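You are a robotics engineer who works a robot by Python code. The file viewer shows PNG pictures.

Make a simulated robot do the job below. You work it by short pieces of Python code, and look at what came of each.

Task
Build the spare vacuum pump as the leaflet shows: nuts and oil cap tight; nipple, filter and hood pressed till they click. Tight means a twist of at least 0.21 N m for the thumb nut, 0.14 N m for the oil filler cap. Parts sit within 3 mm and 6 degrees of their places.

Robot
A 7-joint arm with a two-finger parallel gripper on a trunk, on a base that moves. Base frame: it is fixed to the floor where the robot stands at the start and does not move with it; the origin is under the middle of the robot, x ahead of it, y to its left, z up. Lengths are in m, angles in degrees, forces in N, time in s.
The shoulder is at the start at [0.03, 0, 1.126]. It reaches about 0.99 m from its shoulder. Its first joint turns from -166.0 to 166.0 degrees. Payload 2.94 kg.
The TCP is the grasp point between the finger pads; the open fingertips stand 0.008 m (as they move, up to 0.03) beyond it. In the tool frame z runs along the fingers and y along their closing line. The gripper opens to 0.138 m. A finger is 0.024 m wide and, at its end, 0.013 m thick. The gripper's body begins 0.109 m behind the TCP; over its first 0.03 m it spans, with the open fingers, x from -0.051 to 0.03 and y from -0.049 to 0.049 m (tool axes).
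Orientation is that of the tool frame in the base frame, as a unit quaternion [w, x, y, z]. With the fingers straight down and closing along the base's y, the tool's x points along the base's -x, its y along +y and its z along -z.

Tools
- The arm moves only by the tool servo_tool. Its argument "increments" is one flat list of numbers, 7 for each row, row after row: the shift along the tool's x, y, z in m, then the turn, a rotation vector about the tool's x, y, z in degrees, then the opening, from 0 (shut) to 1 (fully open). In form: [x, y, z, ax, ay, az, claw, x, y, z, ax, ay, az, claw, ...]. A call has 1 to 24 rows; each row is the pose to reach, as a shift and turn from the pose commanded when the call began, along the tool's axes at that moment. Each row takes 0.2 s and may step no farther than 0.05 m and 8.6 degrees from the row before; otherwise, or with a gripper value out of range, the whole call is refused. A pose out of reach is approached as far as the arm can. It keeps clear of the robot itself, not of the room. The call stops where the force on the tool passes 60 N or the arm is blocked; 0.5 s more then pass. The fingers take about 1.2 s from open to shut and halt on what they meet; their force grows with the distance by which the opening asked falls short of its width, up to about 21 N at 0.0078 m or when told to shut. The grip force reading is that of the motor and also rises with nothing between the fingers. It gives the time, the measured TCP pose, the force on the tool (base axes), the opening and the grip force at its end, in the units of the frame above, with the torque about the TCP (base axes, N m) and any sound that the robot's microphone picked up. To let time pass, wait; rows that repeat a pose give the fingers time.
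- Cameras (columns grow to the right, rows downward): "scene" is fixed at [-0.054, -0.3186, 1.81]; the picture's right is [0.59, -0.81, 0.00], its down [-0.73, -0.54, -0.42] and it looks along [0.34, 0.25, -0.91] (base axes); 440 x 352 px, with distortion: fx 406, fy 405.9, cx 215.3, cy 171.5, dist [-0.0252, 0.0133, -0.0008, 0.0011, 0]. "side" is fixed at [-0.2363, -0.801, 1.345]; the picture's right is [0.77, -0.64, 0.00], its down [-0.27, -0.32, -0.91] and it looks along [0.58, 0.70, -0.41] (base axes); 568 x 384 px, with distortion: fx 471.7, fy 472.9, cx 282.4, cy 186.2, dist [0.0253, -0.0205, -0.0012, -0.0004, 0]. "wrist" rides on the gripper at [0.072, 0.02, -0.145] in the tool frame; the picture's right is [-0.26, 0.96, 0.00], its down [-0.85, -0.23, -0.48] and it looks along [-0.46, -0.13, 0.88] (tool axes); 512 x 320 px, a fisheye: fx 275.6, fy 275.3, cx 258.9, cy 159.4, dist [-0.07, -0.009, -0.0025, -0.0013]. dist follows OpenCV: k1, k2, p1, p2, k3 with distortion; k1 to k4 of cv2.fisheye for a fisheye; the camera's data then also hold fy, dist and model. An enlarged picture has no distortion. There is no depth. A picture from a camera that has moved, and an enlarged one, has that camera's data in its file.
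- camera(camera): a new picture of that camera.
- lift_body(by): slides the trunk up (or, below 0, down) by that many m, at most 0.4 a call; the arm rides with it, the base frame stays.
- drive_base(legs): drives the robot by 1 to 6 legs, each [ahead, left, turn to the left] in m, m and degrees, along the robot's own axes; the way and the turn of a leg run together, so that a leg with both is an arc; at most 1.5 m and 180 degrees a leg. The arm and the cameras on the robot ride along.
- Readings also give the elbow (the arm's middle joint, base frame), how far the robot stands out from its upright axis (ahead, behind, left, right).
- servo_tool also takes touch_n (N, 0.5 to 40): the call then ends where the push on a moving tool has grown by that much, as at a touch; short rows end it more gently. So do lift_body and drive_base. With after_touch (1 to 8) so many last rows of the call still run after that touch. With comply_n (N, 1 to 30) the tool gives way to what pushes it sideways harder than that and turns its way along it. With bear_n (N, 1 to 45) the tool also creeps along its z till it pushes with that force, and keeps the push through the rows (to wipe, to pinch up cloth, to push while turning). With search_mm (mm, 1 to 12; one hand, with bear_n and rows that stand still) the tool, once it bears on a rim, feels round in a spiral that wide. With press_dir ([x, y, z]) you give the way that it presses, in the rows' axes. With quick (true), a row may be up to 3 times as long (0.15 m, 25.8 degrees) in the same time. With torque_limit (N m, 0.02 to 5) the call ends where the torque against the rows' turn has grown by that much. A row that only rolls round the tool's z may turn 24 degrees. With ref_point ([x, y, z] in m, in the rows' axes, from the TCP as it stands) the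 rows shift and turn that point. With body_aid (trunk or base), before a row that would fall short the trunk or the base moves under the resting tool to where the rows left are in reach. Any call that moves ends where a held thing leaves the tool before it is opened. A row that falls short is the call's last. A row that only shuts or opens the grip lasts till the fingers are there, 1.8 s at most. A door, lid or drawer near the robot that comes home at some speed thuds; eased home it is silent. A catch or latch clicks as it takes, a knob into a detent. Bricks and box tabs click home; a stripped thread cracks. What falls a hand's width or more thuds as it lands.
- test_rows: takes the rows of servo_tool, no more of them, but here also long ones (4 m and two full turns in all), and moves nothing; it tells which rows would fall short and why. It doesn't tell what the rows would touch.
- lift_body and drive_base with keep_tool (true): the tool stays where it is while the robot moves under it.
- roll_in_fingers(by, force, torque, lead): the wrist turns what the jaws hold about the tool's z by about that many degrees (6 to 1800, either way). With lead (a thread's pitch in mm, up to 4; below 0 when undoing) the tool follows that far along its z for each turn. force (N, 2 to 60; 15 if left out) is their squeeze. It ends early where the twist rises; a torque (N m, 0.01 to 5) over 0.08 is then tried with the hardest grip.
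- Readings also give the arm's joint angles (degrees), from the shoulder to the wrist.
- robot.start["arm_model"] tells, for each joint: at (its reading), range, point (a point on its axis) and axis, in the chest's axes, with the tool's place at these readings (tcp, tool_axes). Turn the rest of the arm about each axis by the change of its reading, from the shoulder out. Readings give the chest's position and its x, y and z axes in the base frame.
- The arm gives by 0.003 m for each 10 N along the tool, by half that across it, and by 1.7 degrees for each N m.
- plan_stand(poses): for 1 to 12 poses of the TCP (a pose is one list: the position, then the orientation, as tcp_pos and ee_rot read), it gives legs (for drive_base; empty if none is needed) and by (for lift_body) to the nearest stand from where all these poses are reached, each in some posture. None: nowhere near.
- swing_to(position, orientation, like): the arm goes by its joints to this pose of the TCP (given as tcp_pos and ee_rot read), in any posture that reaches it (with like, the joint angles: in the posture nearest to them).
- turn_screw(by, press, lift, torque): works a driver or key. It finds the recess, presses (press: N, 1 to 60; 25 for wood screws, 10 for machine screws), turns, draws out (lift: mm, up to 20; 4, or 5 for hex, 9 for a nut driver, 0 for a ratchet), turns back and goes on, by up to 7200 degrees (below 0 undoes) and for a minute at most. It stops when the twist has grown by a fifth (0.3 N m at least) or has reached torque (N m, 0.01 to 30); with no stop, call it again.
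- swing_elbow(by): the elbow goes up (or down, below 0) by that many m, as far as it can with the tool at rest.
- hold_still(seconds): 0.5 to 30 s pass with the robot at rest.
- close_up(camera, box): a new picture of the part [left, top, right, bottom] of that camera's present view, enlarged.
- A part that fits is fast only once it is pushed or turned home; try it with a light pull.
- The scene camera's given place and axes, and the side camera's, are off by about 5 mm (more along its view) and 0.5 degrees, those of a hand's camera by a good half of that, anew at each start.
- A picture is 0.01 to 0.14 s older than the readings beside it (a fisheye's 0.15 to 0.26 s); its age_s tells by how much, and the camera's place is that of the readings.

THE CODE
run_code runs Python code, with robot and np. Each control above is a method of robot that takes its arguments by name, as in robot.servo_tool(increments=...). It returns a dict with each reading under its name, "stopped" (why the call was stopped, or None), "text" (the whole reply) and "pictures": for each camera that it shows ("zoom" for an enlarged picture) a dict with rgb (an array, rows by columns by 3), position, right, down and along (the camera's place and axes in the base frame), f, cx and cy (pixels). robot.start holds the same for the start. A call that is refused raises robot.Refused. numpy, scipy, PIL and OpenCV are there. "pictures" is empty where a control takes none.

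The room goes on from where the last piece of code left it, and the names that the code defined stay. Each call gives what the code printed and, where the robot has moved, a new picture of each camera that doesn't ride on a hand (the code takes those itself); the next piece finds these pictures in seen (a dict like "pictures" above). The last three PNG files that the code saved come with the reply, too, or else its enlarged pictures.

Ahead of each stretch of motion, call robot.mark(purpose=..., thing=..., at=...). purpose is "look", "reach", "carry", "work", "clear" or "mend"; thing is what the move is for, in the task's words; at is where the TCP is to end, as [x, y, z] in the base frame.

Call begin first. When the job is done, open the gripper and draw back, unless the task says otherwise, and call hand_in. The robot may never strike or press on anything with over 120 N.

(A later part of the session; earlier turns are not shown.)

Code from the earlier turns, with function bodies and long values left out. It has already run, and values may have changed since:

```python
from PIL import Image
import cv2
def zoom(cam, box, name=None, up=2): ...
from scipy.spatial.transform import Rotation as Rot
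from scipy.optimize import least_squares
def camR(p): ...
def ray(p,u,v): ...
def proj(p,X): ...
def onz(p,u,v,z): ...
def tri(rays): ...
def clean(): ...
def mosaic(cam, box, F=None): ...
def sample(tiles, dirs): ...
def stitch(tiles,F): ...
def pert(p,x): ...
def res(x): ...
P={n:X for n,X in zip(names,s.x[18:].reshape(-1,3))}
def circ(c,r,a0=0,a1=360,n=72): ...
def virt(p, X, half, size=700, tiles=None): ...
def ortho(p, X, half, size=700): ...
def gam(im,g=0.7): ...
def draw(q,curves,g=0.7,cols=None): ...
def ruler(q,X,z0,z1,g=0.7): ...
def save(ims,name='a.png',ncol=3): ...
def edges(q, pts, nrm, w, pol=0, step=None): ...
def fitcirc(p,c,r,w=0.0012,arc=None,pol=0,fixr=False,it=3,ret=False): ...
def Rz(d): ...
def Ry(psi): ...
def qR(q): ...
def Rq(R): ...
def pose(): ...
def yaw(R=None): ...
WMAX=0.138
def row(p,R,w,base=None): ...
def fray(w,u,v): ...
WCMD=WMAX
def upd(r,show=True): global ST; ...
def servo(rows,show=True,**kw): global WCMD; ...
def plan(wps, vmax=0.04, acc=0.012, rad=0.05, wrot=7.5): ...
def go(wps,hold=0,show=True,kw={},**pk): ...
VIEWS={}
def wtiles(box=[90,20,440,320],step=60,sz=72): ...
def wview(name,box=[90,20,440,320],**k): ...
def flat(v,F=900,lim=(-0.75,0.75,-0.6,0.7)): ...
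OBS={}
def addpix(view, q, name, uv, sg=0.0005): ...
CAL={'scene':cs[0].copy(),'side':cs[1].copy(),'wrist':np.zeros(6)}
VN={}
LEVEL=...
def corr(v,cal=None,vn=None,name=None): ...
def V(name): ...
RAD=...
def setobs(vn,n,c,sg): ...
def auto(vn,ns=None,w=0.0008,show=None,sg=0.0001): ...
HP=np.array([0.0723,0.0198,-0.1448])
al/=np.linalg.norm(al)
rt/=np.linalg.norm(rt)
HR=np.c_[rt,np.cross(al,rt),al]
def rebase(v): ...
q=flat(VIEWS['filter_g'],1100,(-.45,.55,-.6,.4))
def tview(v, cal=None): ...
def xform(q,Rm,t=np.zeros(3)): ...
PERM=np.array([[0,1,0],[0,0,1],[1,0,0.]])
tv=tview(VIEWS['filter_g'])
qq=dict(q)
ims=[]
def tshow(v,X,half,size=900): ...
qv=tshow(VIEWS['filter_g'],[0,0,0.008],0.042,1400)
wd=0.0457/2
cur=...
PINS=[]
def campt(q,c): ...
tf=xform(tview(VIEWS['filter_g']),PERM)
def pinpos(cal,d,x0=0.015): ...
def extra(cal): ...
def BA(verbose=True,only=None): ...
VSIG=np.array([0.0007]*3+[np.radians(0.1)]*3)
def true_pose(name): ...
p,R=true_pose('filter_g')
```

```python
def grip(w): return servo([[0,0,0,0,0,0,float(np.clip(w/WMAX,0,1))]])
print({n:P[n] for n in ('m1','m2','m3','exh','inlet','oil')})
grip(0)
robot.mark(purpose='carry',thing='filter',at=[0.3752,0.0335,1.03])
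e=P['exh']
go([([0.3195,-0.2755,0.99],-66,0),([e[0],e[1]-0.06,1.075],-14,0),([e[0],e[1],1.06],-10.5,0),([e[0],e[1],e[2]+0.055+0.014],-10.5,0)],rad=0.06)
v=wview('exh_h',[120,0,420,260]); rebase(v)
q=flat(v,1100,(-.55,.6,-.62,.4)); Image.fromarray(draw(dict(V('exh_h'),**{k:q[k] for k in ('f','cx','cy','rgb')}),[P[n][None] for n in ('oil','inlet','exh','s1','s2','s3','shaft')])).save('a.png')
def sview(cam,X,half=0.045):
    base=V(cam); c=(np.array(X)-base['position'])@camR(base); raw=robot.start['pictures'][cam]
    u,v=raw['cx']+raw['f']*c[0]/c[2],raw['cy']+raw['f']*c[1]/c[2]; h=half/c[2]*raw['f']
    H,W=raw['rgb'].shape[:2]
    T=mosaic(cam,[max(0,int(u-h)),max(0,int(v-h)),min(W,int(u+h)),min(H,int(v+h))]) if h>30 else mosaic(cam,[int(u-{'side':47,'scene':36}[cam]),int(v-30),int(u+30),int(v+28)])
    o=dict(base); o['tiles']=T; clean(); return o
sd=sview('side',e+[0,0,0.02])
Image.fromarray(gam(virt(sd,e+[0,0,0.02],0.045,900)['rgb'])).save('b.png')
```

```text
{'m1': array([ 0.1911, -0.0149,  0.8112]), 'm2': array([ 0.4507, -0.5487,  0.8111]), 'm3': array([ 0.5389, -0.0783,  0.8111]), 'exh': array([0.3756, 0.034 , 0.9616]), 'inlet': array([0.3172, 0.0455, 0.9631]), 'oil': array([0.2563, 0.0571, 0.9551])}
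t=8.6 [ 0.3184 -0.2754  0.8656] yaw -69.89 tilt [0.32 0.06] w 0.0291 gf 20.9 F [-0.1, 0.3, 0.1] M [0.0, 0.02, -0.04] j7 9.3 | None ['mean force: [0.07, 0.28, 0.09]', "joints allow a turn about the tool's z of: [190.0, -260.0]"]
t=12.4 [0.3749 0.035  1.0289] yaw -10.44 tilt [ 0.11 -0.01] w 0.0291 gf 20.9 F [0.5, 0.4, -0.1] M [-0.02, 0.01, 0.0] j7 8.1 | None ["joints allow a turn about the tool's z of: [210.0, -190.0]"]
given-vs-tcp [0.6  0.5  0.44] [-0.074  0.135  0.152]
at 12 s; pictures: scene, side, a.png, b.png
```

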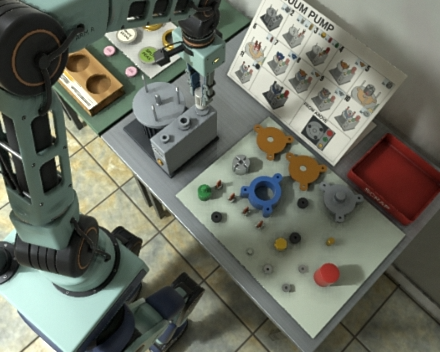

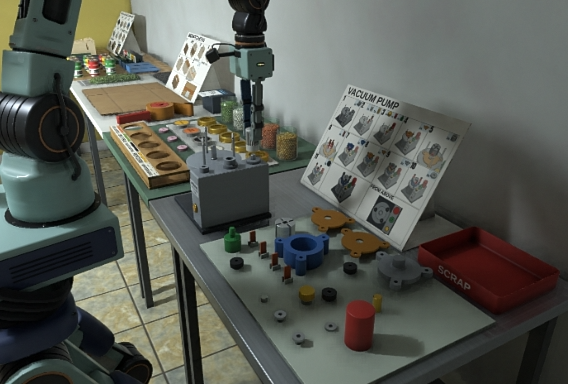

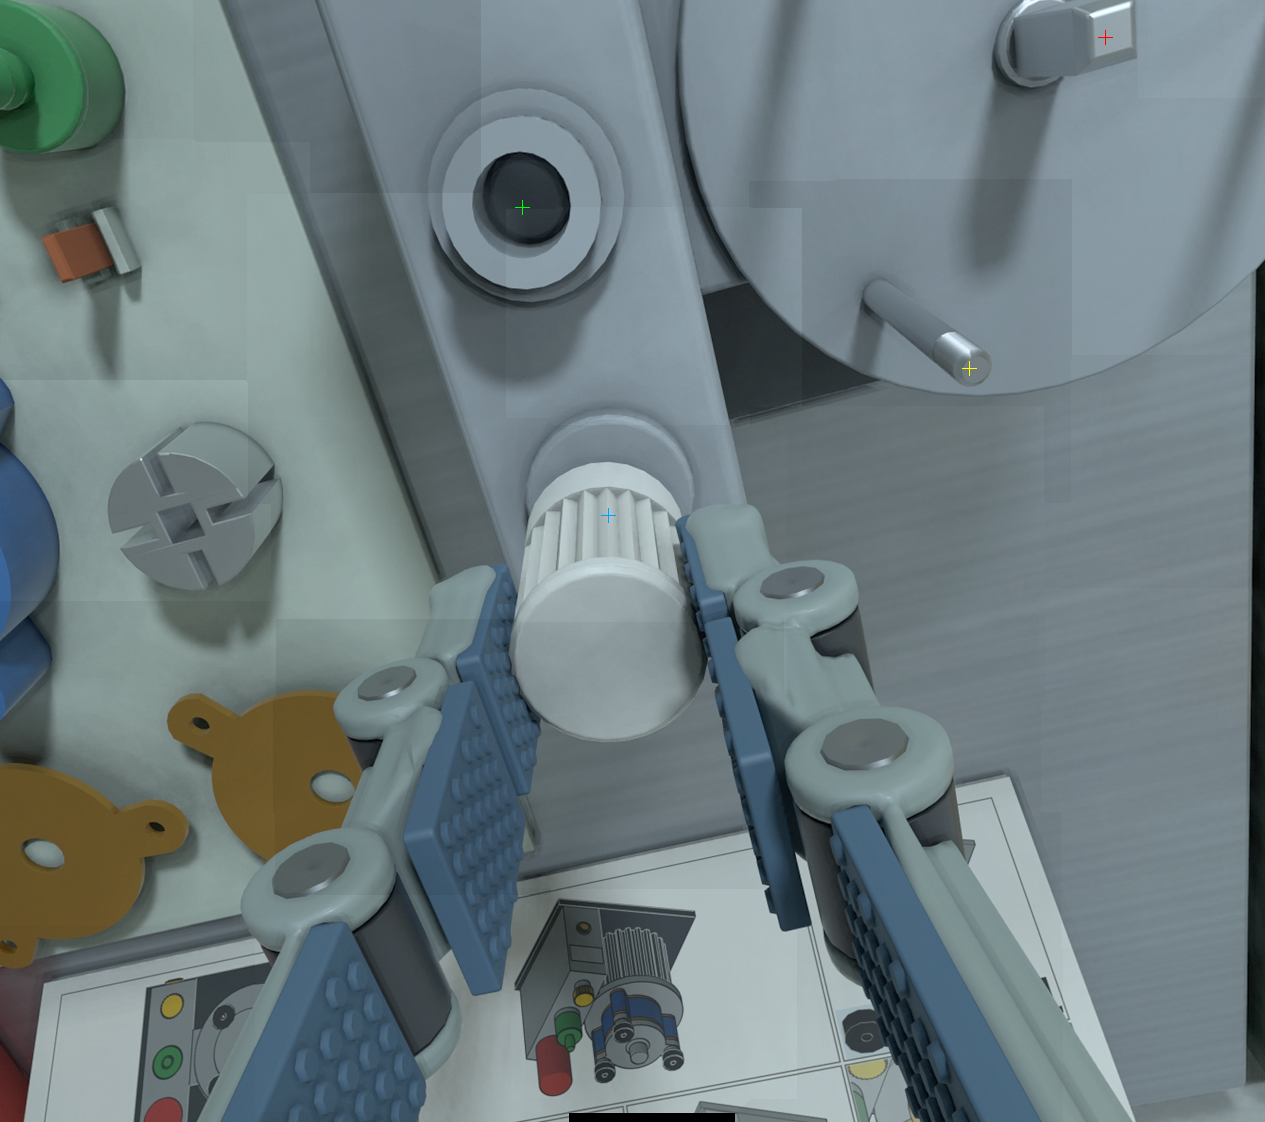

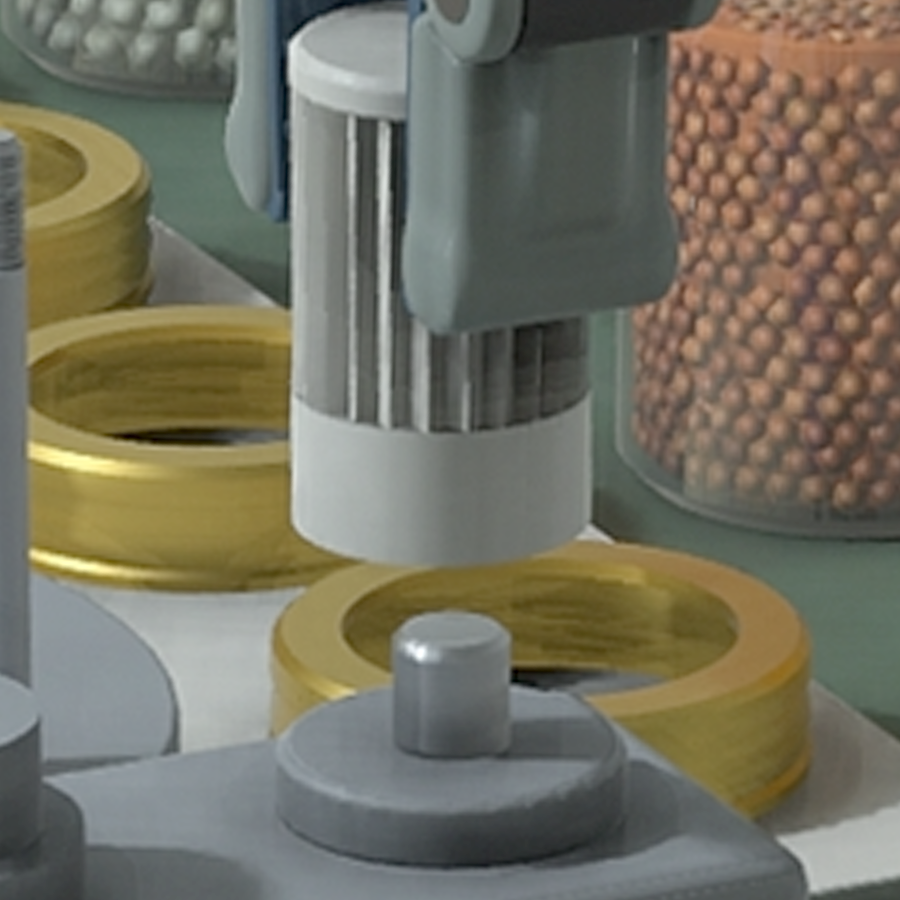

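```python
def silh(p,c,r,z0,z1,w=0.0015,ret=False,sides=(-1,1)):
    c=np.array([c[0],c[1],(z0+z1)/2]); o=np.array(p['position'])
    q=virt(p,c,max(r*1.3+2*w,(z1-z0)/2+r*0.8+0.002),400); zs=np.linspace(z0,z1,15); cur=[]
    for it in range(2):
        d=(c-o)[:2]; D=np.linalg.norm(d); d/=D; lat=np.array([d[1],-d[0]]); ts=[]; cur=[]
        for s_ in sides:
            n=s_*lat*np.sqrt(1-(r/D)**2)-d*r/D
            pts=np.c_[np.tile(c[:2]+r*n,(15,1)),zs]; t,st=edges(q,pts,np.tile(np.r_[n,0],(15,1)),w if it==0 else 0.0006); ts.append(np.median(t)); cur.append(pts+np.median(t)*np.r_[n,0])
        if len(sides)==2: c[:2]+=lat*(ts[1]-ts[0])/2; r+=(ts[1]+ts[0])/2
        else: c[:2]+=lat*sides[0]*ts[0]
    return (c,r,lat,draw(q,cur)) if ret else (c,r,lat)
def cross(ms):
    A=np.array([m[2] for m in ms]); b=np.array([m[2]@m[0][:2] for m in ms]); x=np.linalg.lstsq(A,b,rcond=None)[0]; return x,A@x-b
RAD['inlet']=0.0138; RAD['oil']=0.011; RAD['rotor']=0.0225
for n,uv in {'inlet':(521,202),'pA1':(201,722),'pB1':(157,826),'pAc':(333,787),'pBc':(42,853),'s2':(970,368),'rotor':(181,521)}.items(): addpix('exh_h',q,n,uv,0.0006)
BA(False); ims=auto('exh_h')
for vn in ('scene','side'): ims+=auto(vn,['inlet','oil','rotor'])
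BA(only=['exh_h']); save(ims,'a.png',6)
ims=[]; ms=[]
for vn in ('scene','side'):
    m=silh(V(vn),P['exh'],0.006,0.953,0.958,ret=True); ms.append(m); ims.append(m[3]); print(vn,m[:2])
print('peg',cross(ms)); PEG=cross(ms)[0]
sc=sview('scene',e+[0,0,0.02]); sd=dict(V('side'),tiles=sd['tiles'])
ms=[]
for vv in (sc,sd,V('exh_h')):
    m=silh(vv,true_pose('exh_h')[0],0.015,0.975,0.984,w=0.002,ret=True); ms.append(m); ims.append(m[3]); print(m[:3])
print('filter',cross(ms), true_pose('exh_h')[0]); save(ims,'b.png',5)
```

```text
scene [-2.3   2.84 -1.96] [-0.617  0.312 -0.074] sd [1.29 1.52 2.01] [0.083 0.069 0.074]
side [ 0.85 -4.7   7.24] [-0.065  0.002  0.023] sd [1.14 1.17 1.89] [0.038 0.049 0.076]
wrist [-1.14 -0.86  0.55] [-0.01   0.005  0.039] sd [0.22 1.09 1.58] [0.072 0.074 0.062]
  exh_h 7 med 0.40 [('rotor', 0.4)] (array([-0.08, -0.  ,  0.03]), array([ 0.112, -0.084, -0.088]))
scene (array([0.3758, 0.0336, 0.9555]), np.float64(0.005306939140185714))
side (array([0.3756, 0.0341, 0.9555]), np.float64(0.005910816145408899))
peg (array([0.3744, 0.0325]), array([ 0., -0.]))
(array([0.375 , 0.0347, 0.9795]), np.float64(0.015066005668155849), array([ 0.6306, -0.7761]))
(array([0.3749, 0.0349, 0.9795]), np.float64(0.015059188575744628), array([ 0.8092, -0.5876]))
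(array([0.3746, 0.0344, 0.9795]), np.float64(0.015207317716963589), array([-0.4254, -0.905 ]))
filter (array([0.3746, 0.0344]), array([-0.,  0.,  0.])) [0.3748 0.035  1.0289]
at 12 s; pictures: a.png, b.png
```

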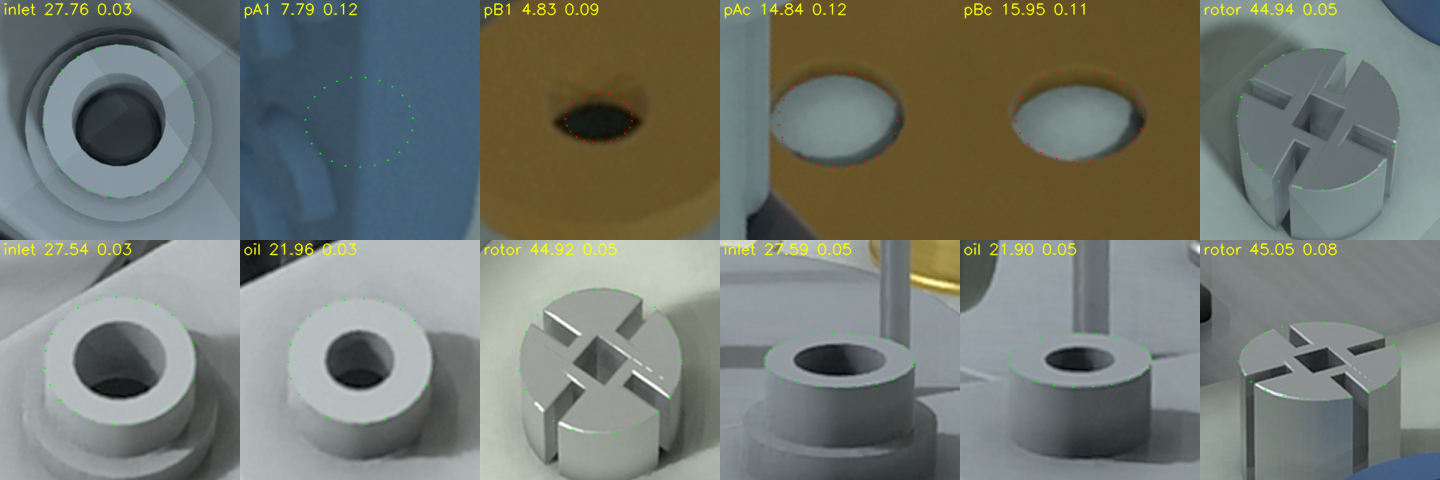

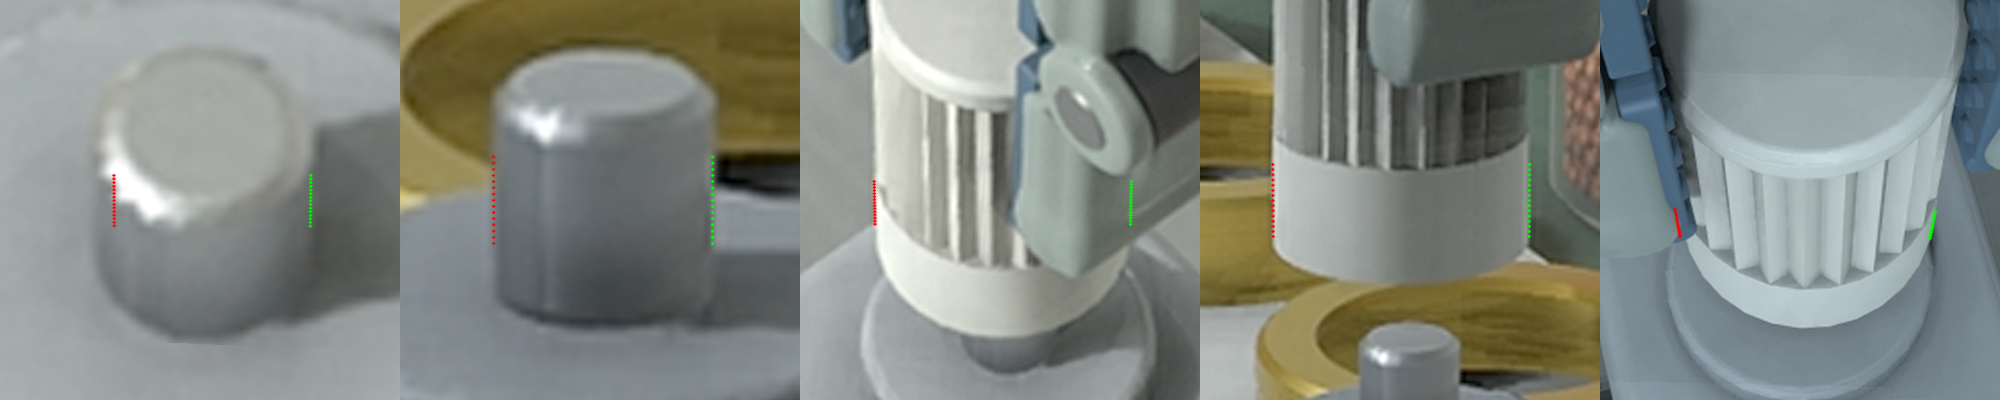

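```python
del OBS[('exh_h','pA1')]; addpix('exh_h',q,'pA3',(201,722),0.0006)
for n in ('pB1','pAc','pBc','pA3'): OBS[('exh_h',n)]=OBS[('exh_h',n)][:2]+(0.001,)
BA(only=['exh_h'])
def mfit(vs,c,r,arcs,w=0.001,fixr=False,fixz=False,it=3,pol=0,sz=400):
    # arcs: per view list of (a0,a1) in degrees from the direction toward that camera
    c=np.array(c,float); qs=[virt(p,c,r*1.25+2.5*w+0.001,sz) for p in vs]
    for k in range(it):
        ww=w if k==0 else max(w*0.5,0.0004); data=[]
        for q_,ar in zip(qs,arcs):
            d=q_['position']-c; a0=np.degrees(np.arctan2(d[1],d[0]))
            a=np.radians(a0+np.concatenate([np.arange(x,y,3) for x,y in (ar or [(0,360)])])); N=np.c_[np.cos(a),np.sin(a),0*a]
            t,st=edges(q_,c+r*N,N,ww,pol); E=c+(r+t)[:,None]*N; o=q_['position']
            fore=np.sqrt(1-((N@d)/np.linalg.norm(d))**2)
            data.append((o,E-o,np.clip(st/np.median(st),0,1)*fore*np.clip(0.3/np.linalg.norm(d),0.5,2),E))
        def f(x):
            z_=c[2] if fixz else x[2]; rr=r if fixr else x[3]
            return np.concatenate([wt*(np.linalg.norm((o+D*((z_-o[2])/D[:,2])[:,None])[:,:2]-x[:2],axis=1)-rr)/0.00008 for o,D,wt,E in data]+[(x[2:]-[c[2],r])/0.01])
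        s=least_squares(f,np.r_[c,r],loss='cauchy',x_scale=0.001)
        c[:2]=s.x[:2]
        if not fixz: c[2]=s.x[2]
        if not fixr: r=s.x[3]
    ims=[draw(q_,[circ(c,r,n=37),dt[3][::4]]) for q_,dt in zip(qs,data)]
    return c,r,float(np.median(np.abs(s.fun)))*0.08,ims
sc=dict(V('scene'),tiles=sc['tiles']); sd=dict(V('side'),tiles=sd['tiles'])
ims=[]
c,r,er,i=mfit([V('scene'),V('side'),V('exh_h')],[0.3755,0.034,0.943],0.0176,[[(-75,75)],[(-75,75)],[(-70,70)]],w=0.0012); print('disc',c,r,er); ims+=i; DISC=c
c,r,er,i=mfit([V('scene'),V('side')],P['exh'],0.0048,[None,None],w=0.0008); print('pegtop',c,r,er); ims+=i
c,r,er,i=mfit([sc,sd,V('exh_h')],[0.3746,0.0346,0.9735],0.015,[[(-80,40)],[(-80,80)],[(-65,65)]],w=0.0012); print('filter',c,r,er); ims+=i; FB=c
save(ims,'a.png',4)
print(P['oil'],P['inlet'],P['exh'],true_pose('exh_h')[0])
```

```text
scene [-3.14  2.05 -2.14] [-0.566  0.265 -0.07 ] sd [1.33 1.61 2.02] [0.09  0.072 0.075]
side [ 0.51 -4.7   7.15] [-0.053 -0.017  0.015] sd [1.15 1.17 1.89] [0.04  0.049 0.076]
wrist [-1.15 -0.78  0.56] [0.038 0.007 0.025] sd [0.22 1.09 1.58] [0.074 0.074 0.062]
  exh_h 7 med 0.63 [] (array([ 0.09,  0.01, -0.57]), array([ 0.082,  0.013, -0.043]))
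disc [0.3756 0.0344 0.9433] 0.017328736183812324 0.0337708383025269
pegtop [0.375  0.0346 0.9621] 0.005042172094474609 0.037689361951609976
filter [0.3753 0.0338 0.9739] 0.015090508088623389 0.04156082838324515
[0.256  0.0571 0.9553] [0.3169 0.0457 0.9633] [0.3754 0.0343 0.9618] [0.375  0.035  1.0283]
at 12 s; pictures: a.png
```

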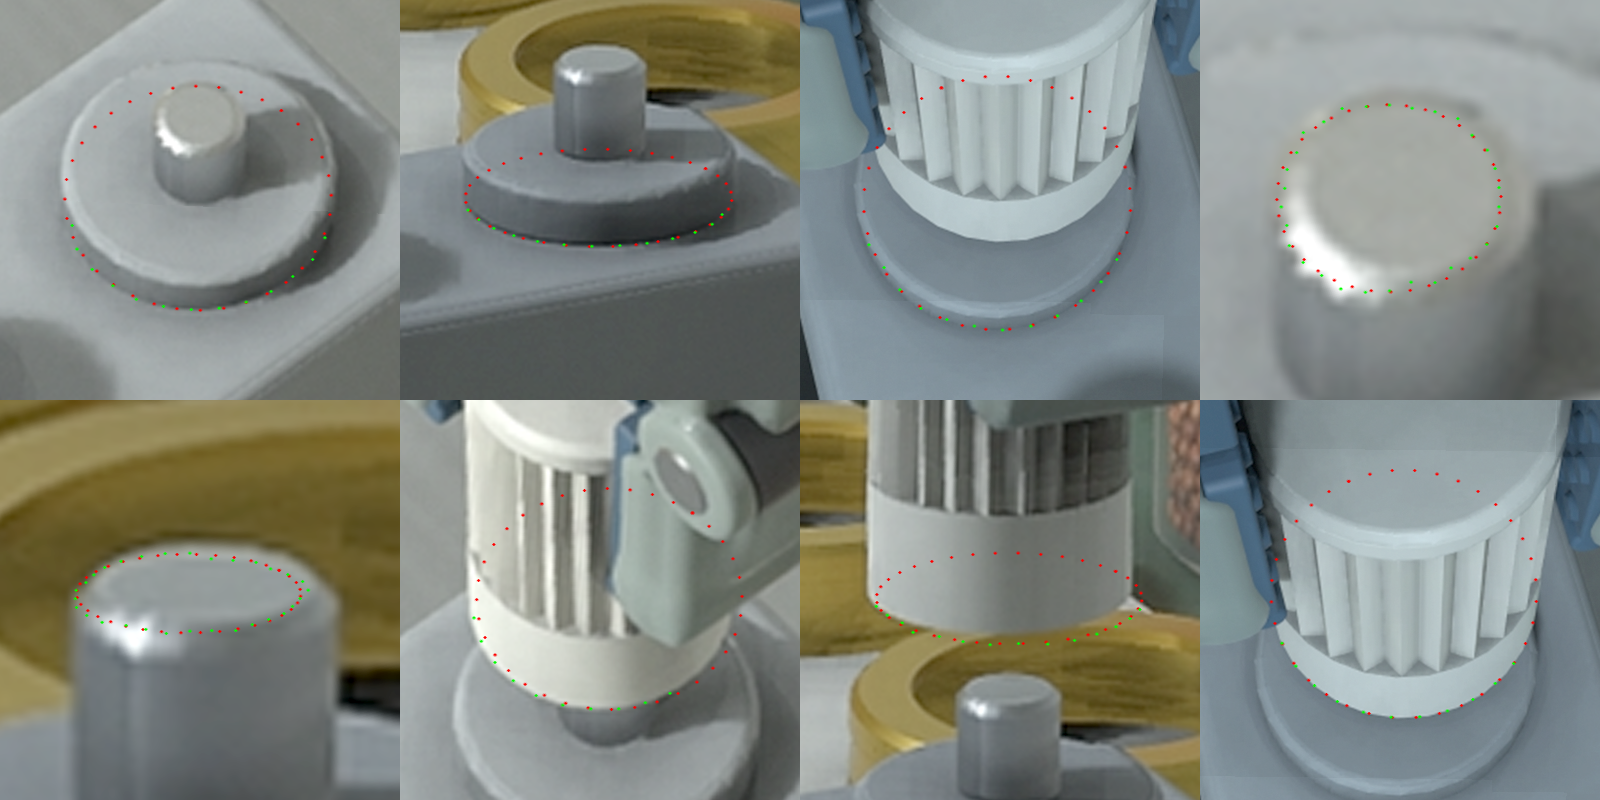

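```python
ims=[]
c,r,er,i=mfit([sc,sd,V('exh_h')],[0.3746,0.0346,0.9756],0.015,[[(-80,40)],[(-80,80)],[(-65,65)]],w=0.0012); print('filter',c,r,er); ims+=i; FB=c
save(ims,'a.png',3)
print('offset mm',1000*(DISC-FB))
```

```text
filter [0.3748 0.034  0.9749] 0.014941644124165333 0.0817488674642277
offset mm [  0.7333   0.3798 -31.6839]
at 12 s; pictures: a.png
```

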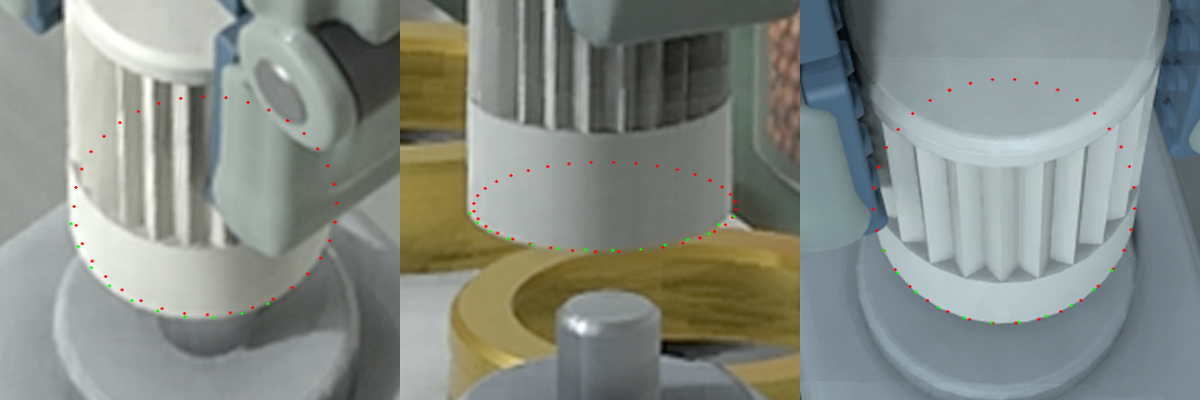

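```python
def rel(ds,dpsi=0,w=None,level=False,**kw):
    # ds: list of base-frame shifts from the present pose
    p,R=pose(); w=WCMD if w is None else w
    ws=w if np.ndim(w) else [w]*len(ds)
    R2=(Ry(yaw()+dpsi) if level else Rz(dpsi)@R)
    return servo([row(p+np.array(d),R2,wi) for d,wi in zip(ds,ws)],**kw)
def down(dx,dy,dz,step=0.004,**kw):
    n=max(1,int(np.ceil(abs(dz)/step)))
    return rel([[dx,dy,dz*(i+1)/n] for i in range(n)],**kw)
robot.mark(purpose='carry',thing='filter',at=[0.376,0.035,1.003])
r=down(0.0011,0.0001,-0.027,touch_n=6)
print(r['text'])
sd=sview('side',e+[0,0,0.01]); Image.fromarray(gam(virt(sd,e+[0,0,0.01],0.045,800)['rgb'])).save('b.png')
```

```text
t=14.1 [0.3768 0.0358 1.0032] yaw -10.44 tilt [0.12 0.1 ] w 0.0291 gf 20.8 F [-0.1, -0.6, 5.5] M [0.06, 0.07, -0.04] j7 7.1 | None ["joints allow a turn about the tool's z of: [210.0, -240.0]", 'heard: snap']
clock: 14.1
tcp_pos: [0.3768, 0.0358, 1.0032]
ee_rot: [0.001, 0.091, 0.996, 0.001]
wrist_force: [-0.1, -0.6, 5.5]
moment: [0.06, 0.07, -0.04]
gripper_width: 0.0291
grip_force: 20.8
joint angles: [-22.9, 19.9, -22.0, 107.7, 9.1, 54.0, 7.1]
elbow: [0.0751, 0.0478, 1.4531]
joints allow a turn about the tool's z of: [210.0, -240.0]
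trunk travel left (down, up): [-0.347, 0.107]
robot x, y, heading: [-0.1032, 0.0012, -0.2]
stands out: [0.531, 0.283, 0.283, 0.283]
chest position: [-0.102, 0.0004, 1.1263]
chest axes: [[1.0, 0.0, 0.0003], [0.0, 1.0, 0.0], [-0.0003, 0.0, 1.0]]
heard: snap
at 14 s; pictures: scene, side, b.png
```

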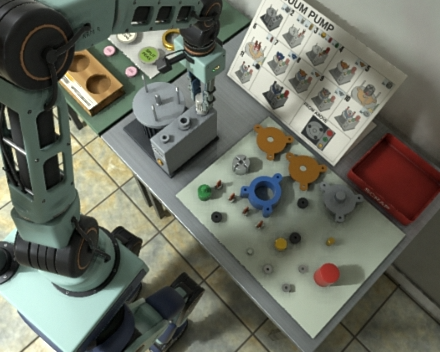

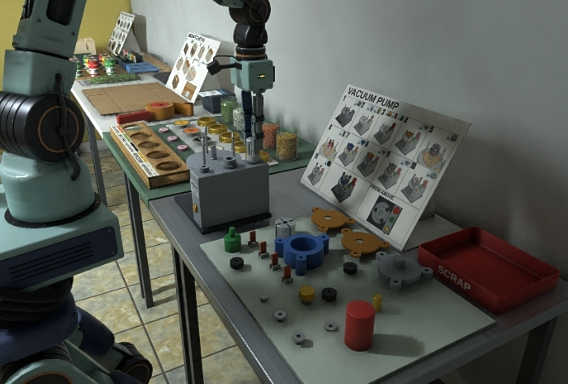

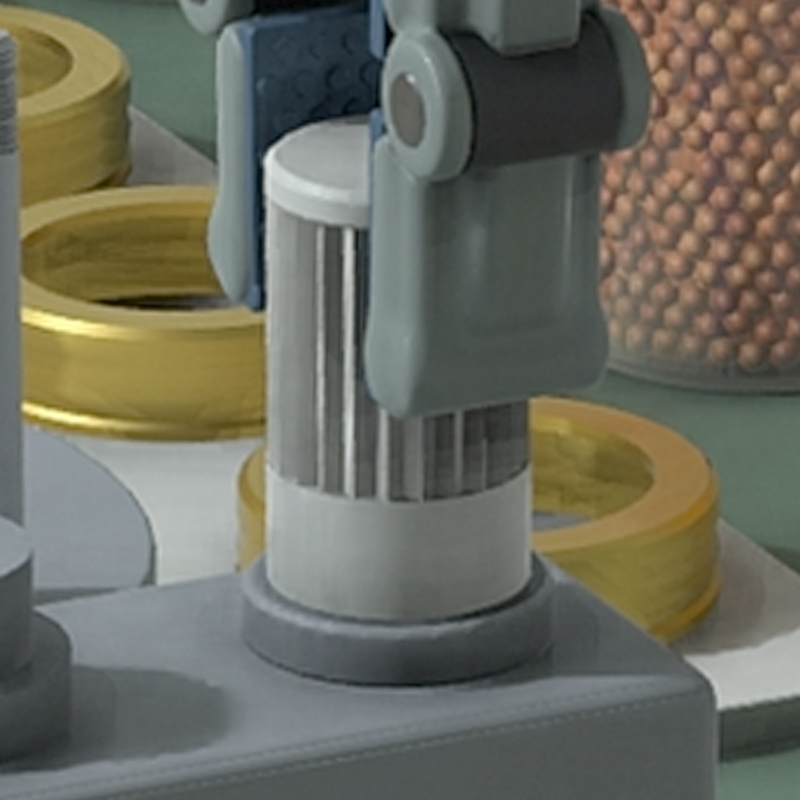

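```python
robot.mark(purpose='work',thing='filter',at=[0.3768,0.0358,1.005])
r=rel([[0,0,0.0015],[0,0,0.0027],[0,0,0.0027],[0,0,0.0027]])
```

```text
t=15.0 [0.3768 0.0359 1.0032] yaw -10.44 tilt [0.12 0.1 ] w 0.0291 gf 20.4 F [0.2, -0.5, -1.8] M [0.09, -0.02, 0.05] j7 7.1 | None ['mean force: [0.31, 0.35, -1.49]', "joints allow a turn about the tool's z of: [210.0, -190.0]"]
at 15 s; pictures: scene, side
```

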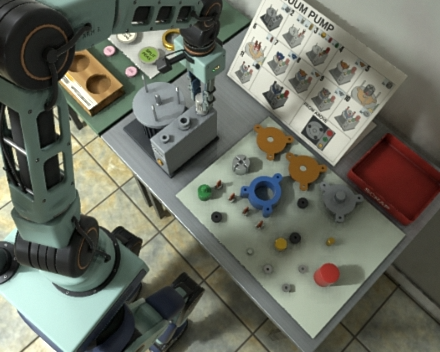

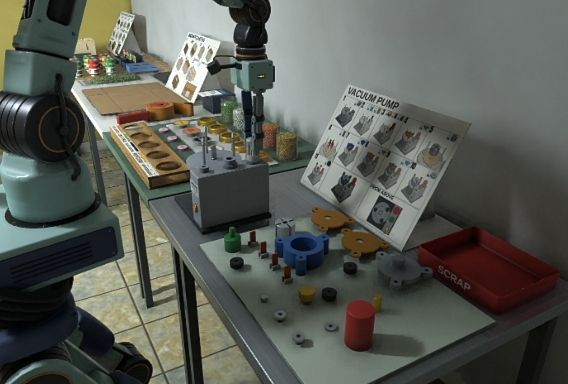

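```python
C=[pose()[0]+[0,0,0.0005],pose()[1]]
def servo(rows,show=True,**kw):
    global WCMD
    r=robot.servo_tool(increments=[float(x) for rw in rows for x in rw],**kw)
    WCMD=rows[-1][6]*WMAX; upd(r,show); p,R=pose(); F=np.array(r['wrist_force'])
    l=np.array(rows[-1]); 
    if r['stopped'] or any(k in kw for k in ('bear_n','comply_n','ref_point')):
        C[0]=p-F*[0.00015,0.00015,0.0003]*(np.linalg.norm(F)>2)
        if np.abs(np.array(rows)[:,3:6]).max()>1e-6 or 'comply_n' in kw: C[1]=R
    else:
        C[0]=C[0]+C[1]@l[:3]; C[1]=C[1]@Rot.from_rotvec(np.radians(l[3:6])).as_matrix()
        if np.linalg.norm(l[:3])>0.02 and np.linalg.norm(F)<2:
            dr=Rot.from_matrix(R@C[1].T).as_rotvec()
            if show: print('   meas-cmd',np.round(1000*(p-C[0]),2),np.round(np.degrees(dr),2))
            C[0]=C[0]+0.35*(p-C[0]); C[1]=Rot.from_rotvec(0.3*dr).as_matrix()@C[1]
    return r
def row(p,R,w,base=None):
    p0,Ra=base or C
    return list(Ra.T@(np.array(p)-p0))+list(np.degrees(Rot.from_matrix(Ra.T@R).as_rotvec()))+[float(np.clip(w/WMAX,0,1))]
def rel(ds,dpsi=0,w=None,**kw):
    w=WCMD if w is None else w
    ws=w if np.ndim(w) else [w]*len(ds)
    return servo([row(C[0]+np.array(d),Rz(dpsi)@C[1],wi) for d,wi in zip(ds,ws)],**kw)
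TIP=0.0245
b=P['brass']; print(b)
robot.mark(purpose='clear',thing='filter',at=[0.376,0.035,1.05])
grip(0.044)
robot.mark(purpose='reach',thing='brass strainer',at=[b[0],b[1],b[2]-0.011+TIP])
go([([0.3765,0.0355,1.075],-10.5,0.044),([0.35,-0.12,1.05],None,None),([b[0],b[1],0.93],-10.5,0.03),([b[0],b[1],b[2]-0.011+TIP],-10.5,0.03)],rad=0.04)
v=wview('brass_g',[120,0,400,220]); rebase(v)
def wshow(name,lim=(-.55,.55,-.62,.3),F=1100,ns=None,fn='a.png'):
    q=flat(VIEWS[name],F,lim); vv=V(name); qq=dict(vv,**{k:q[k] for k in ('f','cx','cy','rgb')}); im=gam(q['rgb']).copy()
    for n in (ns or P):
        c=(P[n]-vv['position'])@camR(vv)
        if c[2]>0.03:
            u=proj(qq,P[n])[0]
            if 0<u[0]<im.shape[1] and 0<u[1]<im.shape[0]:
                cv2.drawMarker(im,(int(round(u[0])),int(round(u[1]))),(255,0,0),cv2.MARKER_CROSS,10,1); cv2.putText(im,n,(int(u[0])+8,int(u[1])-8),0,0.45,(255,255,0),1,cv2.LINE_AA)
    Image.fromarray(im).save(fn); return q
q=wshow('brass_g')
```

```text
[ 0.3165 -0.4008  0.8405]
t=15.6 [0.3769 0.0354 1.0043] yaw -10.33 tilt [0.12 0.1 ] w 0.044 gf 0.0 F [0.7, 0.1, -0.7] M [-0.01, 0.01, -0.01] j7 7.1 | None ['mean force: [0.22, 0.07, -1.17]', "joints allow a turn about the tool's z of: [210.0, -190.0]"]
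t=19.7 [ 0.3162 -0.4036  0.8564] yaw -10.55 tilt [-0.14 -0.22] w 0.0297 gf 0.1 F [-0.5, -0.4, 0.6] M [0.02, -0.03, -0.04] j7 -52.4 | None ["joints allow a turn about the tool's z of: [250.0, -170.0]"]
   meas-cmd [-0.29 -2.83  2.38] [-0.22  0.14 -0.05]
given-vs-tcp [-0.19  1.74  1.47] [0.016 0.04  0.143]
at 20 s; pictures: scene, side, a.png
```

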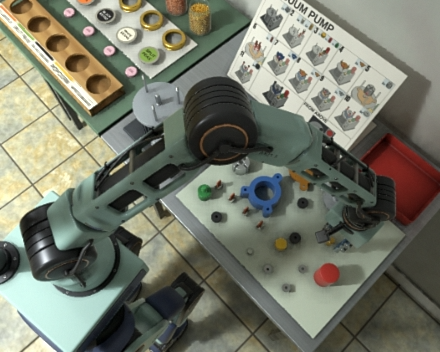

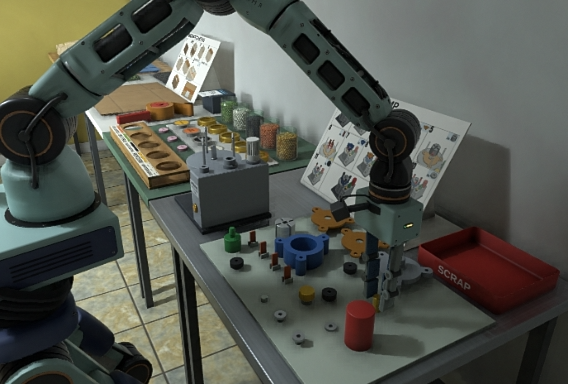

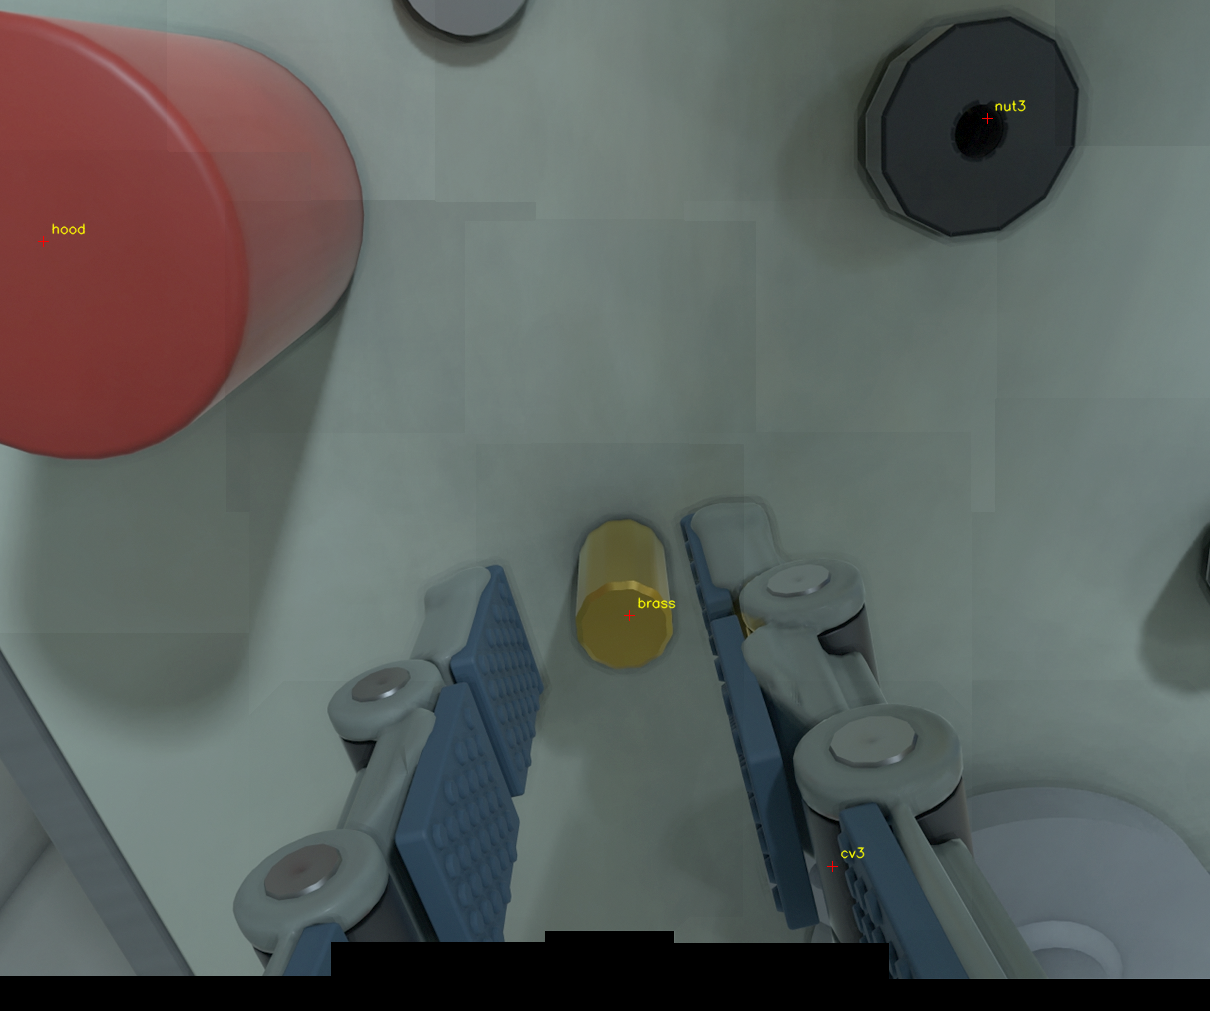

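```python
FL=np.diag([1,-1,-1.])
def tpt(name,q,uv,zt):
    tv=tview(VIEWS[name]); qq=dict(tv,**{k:q[k] for k in ('f','cx','cy')}); return onz(qq,*uv,zt)
def tfit(name,c,r,arcs=None,**k):
    tv=xform(tview(VIEWS[name]),FL); k.setdefault('fixz',True)
    c2,r2,er,ims=mfit([tv],FL@np.array(c),r,[arcs],**k); return FL@c2,r2,er,ims
zt=pose()[0][2]-P['brass'][2]
c=tpt('brass_g',q,(624,625),zt); print(c)
c,r,er,ims=tfit('brass_g',c,0.0072,[(100,260)],w=0.0006); print(c,r,er)
d=pose()[1]@np.array([0,c[1],0])
rel([d*0.6,d],w=[0.026,0.021]); grip(0)
i_=P['inlet']; BL=c[2]+0.0295
robot.mark(purpose='carry',thing='brass strainer',at=[i_[0],i_[1],i_[2]+BL+0.01])
p=C[0]
go([([p[0],p[1],0.96],-10.5,0),([i_[0]-0.002,i_[1]-0.07,1.05],None,0),([i_[0],i_[1],1.045],-10.5,0),([i_[0],i_[1],i_[2]+BL+0.012],-10.5,0)],rad=0.06)
v=wview('inlet_h',[110,0,430,240]); rebase(v); q=wshow('inlet_h',(-.6,.7,-.65,.35))
sd=sview('side',i_+[0,0,0.015]); Image.fromarray(gam(virt(sd,i_+[0,0,0.015],0.04,800)['rgb'])).save('b.png')
```

```text
[-0.0012  0.0016  0.0159]
[-0.0021  0.0018  0.0159] 0.0070333372064136125 0.12893950241214036
t=20.3 [ 0.3164 -0.4001  0.857 ] yaw -10.55 tilt [-0.14 -0.22] w 0.0207 gf 0.0 F [0.8, 0.3, 0.2] M [0.02, -0.03, -0.02] j7 -52.4 | None ["joints allow a turn about the tool's z of: [250.0, -170.0]"]
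t=21.1 [ 0.3169 -0.3992  0.8578] yaw -10.55 tilt [-0.14 -0.22] w 0.0155 gf 20.9 F [-0.1, 0.4, -0.5] M [-0.01, 0.03, 0.0] j7 -52.3 | None ['mean force: [0.26, -0.04, -0.15]', "joints allow a turn about the tool's z of: [250.0, -170.0]"]
t=25.1 [0.3152 0.0445 1.022 ] yaw -10.55 tilt [-0.14 -0.22] w 0.0155 gf 20.9 F [-0.2, -0.7, 0.7] M [-0.02, 0.0, 0.02] j7 14.0 | None ["joints allow a turn about the tool's z of: [210.0, -190.0]"]
   meas-cmd [-1.69 -1.18  1.33] [-0.22  0.14 -0.05]
given-vs-tcp [1.61 1.64 0.57] [0.053 0.018 0.128]
at 25 s; pictures: scene, side, a.png, b.png
```

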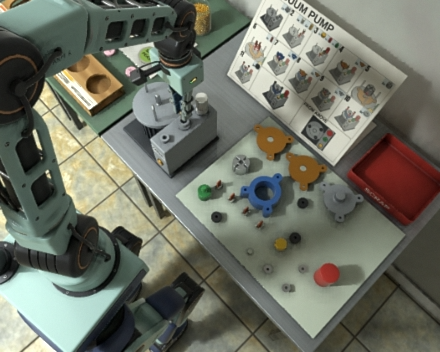

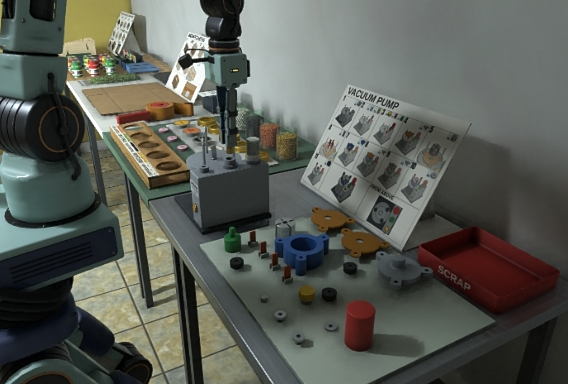

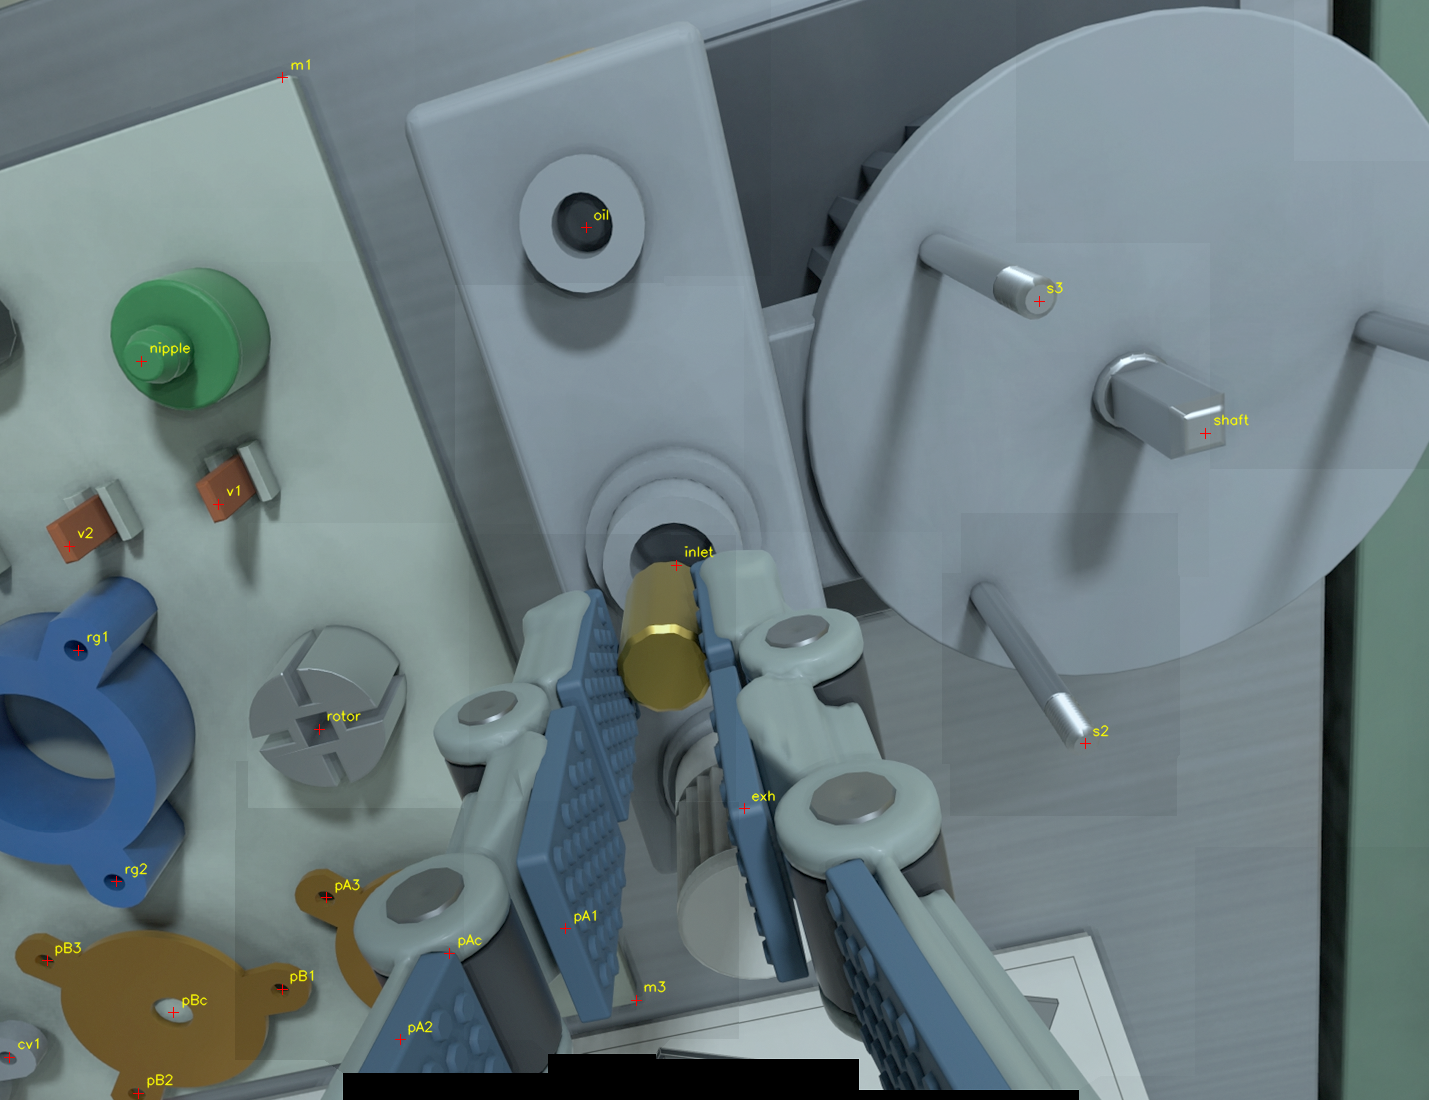

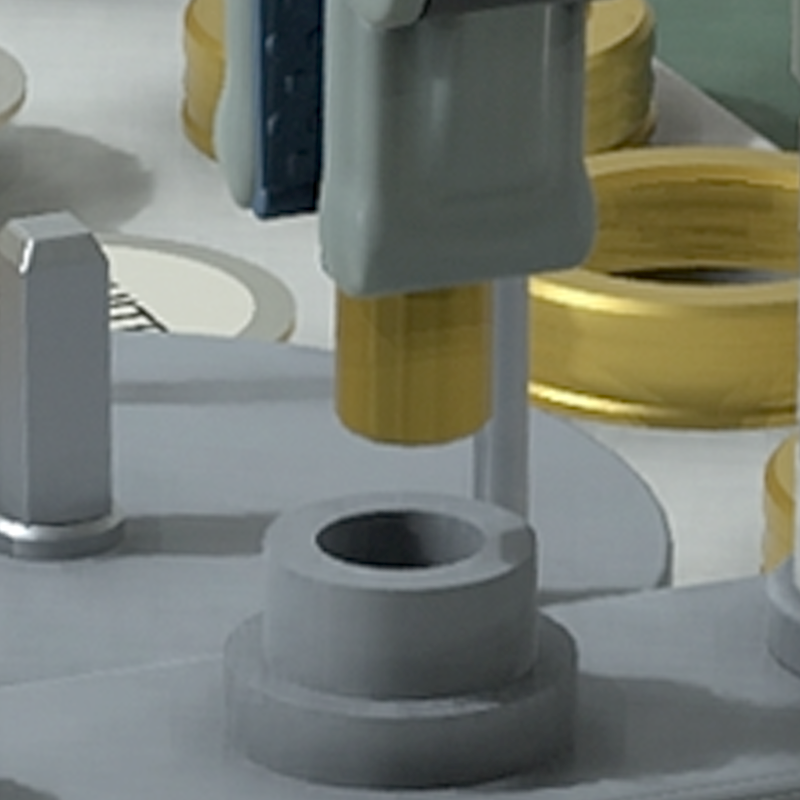

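```python
for n,uv in {'oil':(582,223),'inlet':(672,563),'rg1':(76,650),'rg2':(114,881),'rotor':(319,727),'s3':(1041,301),'pA3':(323,897),'pB3':(43,961),'pB1':(281,990),'m1':(293,73)}.items(): addpix('inlet_h',q,n,uv,0.0007)
BA(False); ims=auto('inlet_h',['oil','rg1','rg2','rotor'])
c,r,er,i=mfit([V('inlet_h')],P['inlet'],0.0138,[[(-100,70)]],fixr=True,fixz=True,w=0.0008); setobs('inlet_h','inlet',c,0.0001); ims+=[cv2.resize(i[0],(240,240))]
BA(only=['exh_h','inlet_h'])
sd=dict(V('side'),tiles=sd['tiles']); sc=sview('scene',i_+[0,0,0.015],0.03)
def sfit(vs,c,r,arcs,**k):
    # coarse then fine
    c,r,er,ims=mfit(vs,c,r,arcs,**k); k['w']=0.0006
    return mfit(vs,c,r,arcs,**k)
m=silh(sd,P['inlet']+[0.001,-0.001,0],0.0078,0.978,0.984,ret=True); print(m[:3], 'lat off',1000*m[2]@(m[0]-P['inlet'])[:2])
p,R=true_pose('inlet_h'); print('true',p,'C',C[0],'meas',pose()[0])
c,r,er,i=sfit([sd,V('inlet_h')],[m[0][0]+0.0005,m[0][1]+0.0007,0.9757],0.0077,[[(-80,80)],[(-80,50)]],w=0.001,fixr=True); print(c,r,er,'off',1000*(P['inlet']-c))
save(ims,'a.png',6); save(i+[m[3],gam(virt(sc,P['inlet']+[0,0,.01],0.025,400)['rgb'])],'b.png',4)
```

```text
scene [-3.21  1.33 -2.3 ] [-0.528  0.258 -0.062] sd [1.27 1.54 1.97] [0.085 0.069 0.07 ]
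side [ 0.69 -4.8   7.19] [-0.035 -0.007  0.019] sd [1.09 1.13 1.89] [0.038 0.048 0.071]
wrist [-1.17 -0.57  0.63] [0.069 0.009 0.018] sd [0.21 1.05 1.58] [0.067 0.069 0.06 ]
  exh_h 7 med 0.65 [] (array([-0.1 , -0.16, -0.52]), array([ 0.081,  0.002, -0.02 ]))
  inlet_h 10 med 0.17 [] (array([ 0.36,  0.22, -0.55]), array([ 0.   ,  0.022, -0.021]))
(array([0.3178, 0.0444, 0.981 ]), np.float64(0.007808017043173313), array([ 0.8381, -0.5455])) lat off 1.3985156405023011
true [0.3156 0.0447 1.0215] C [0.3163 0.0453 1.0211] meas [0.3152 0.0445 1.022 ]
[0.3179 0.0435 0.9769] 0.0077 0.03632605205565225 off [ -1.181    1.9383 -13.2931]
at 25 s; pictures: a.png, b.png
```

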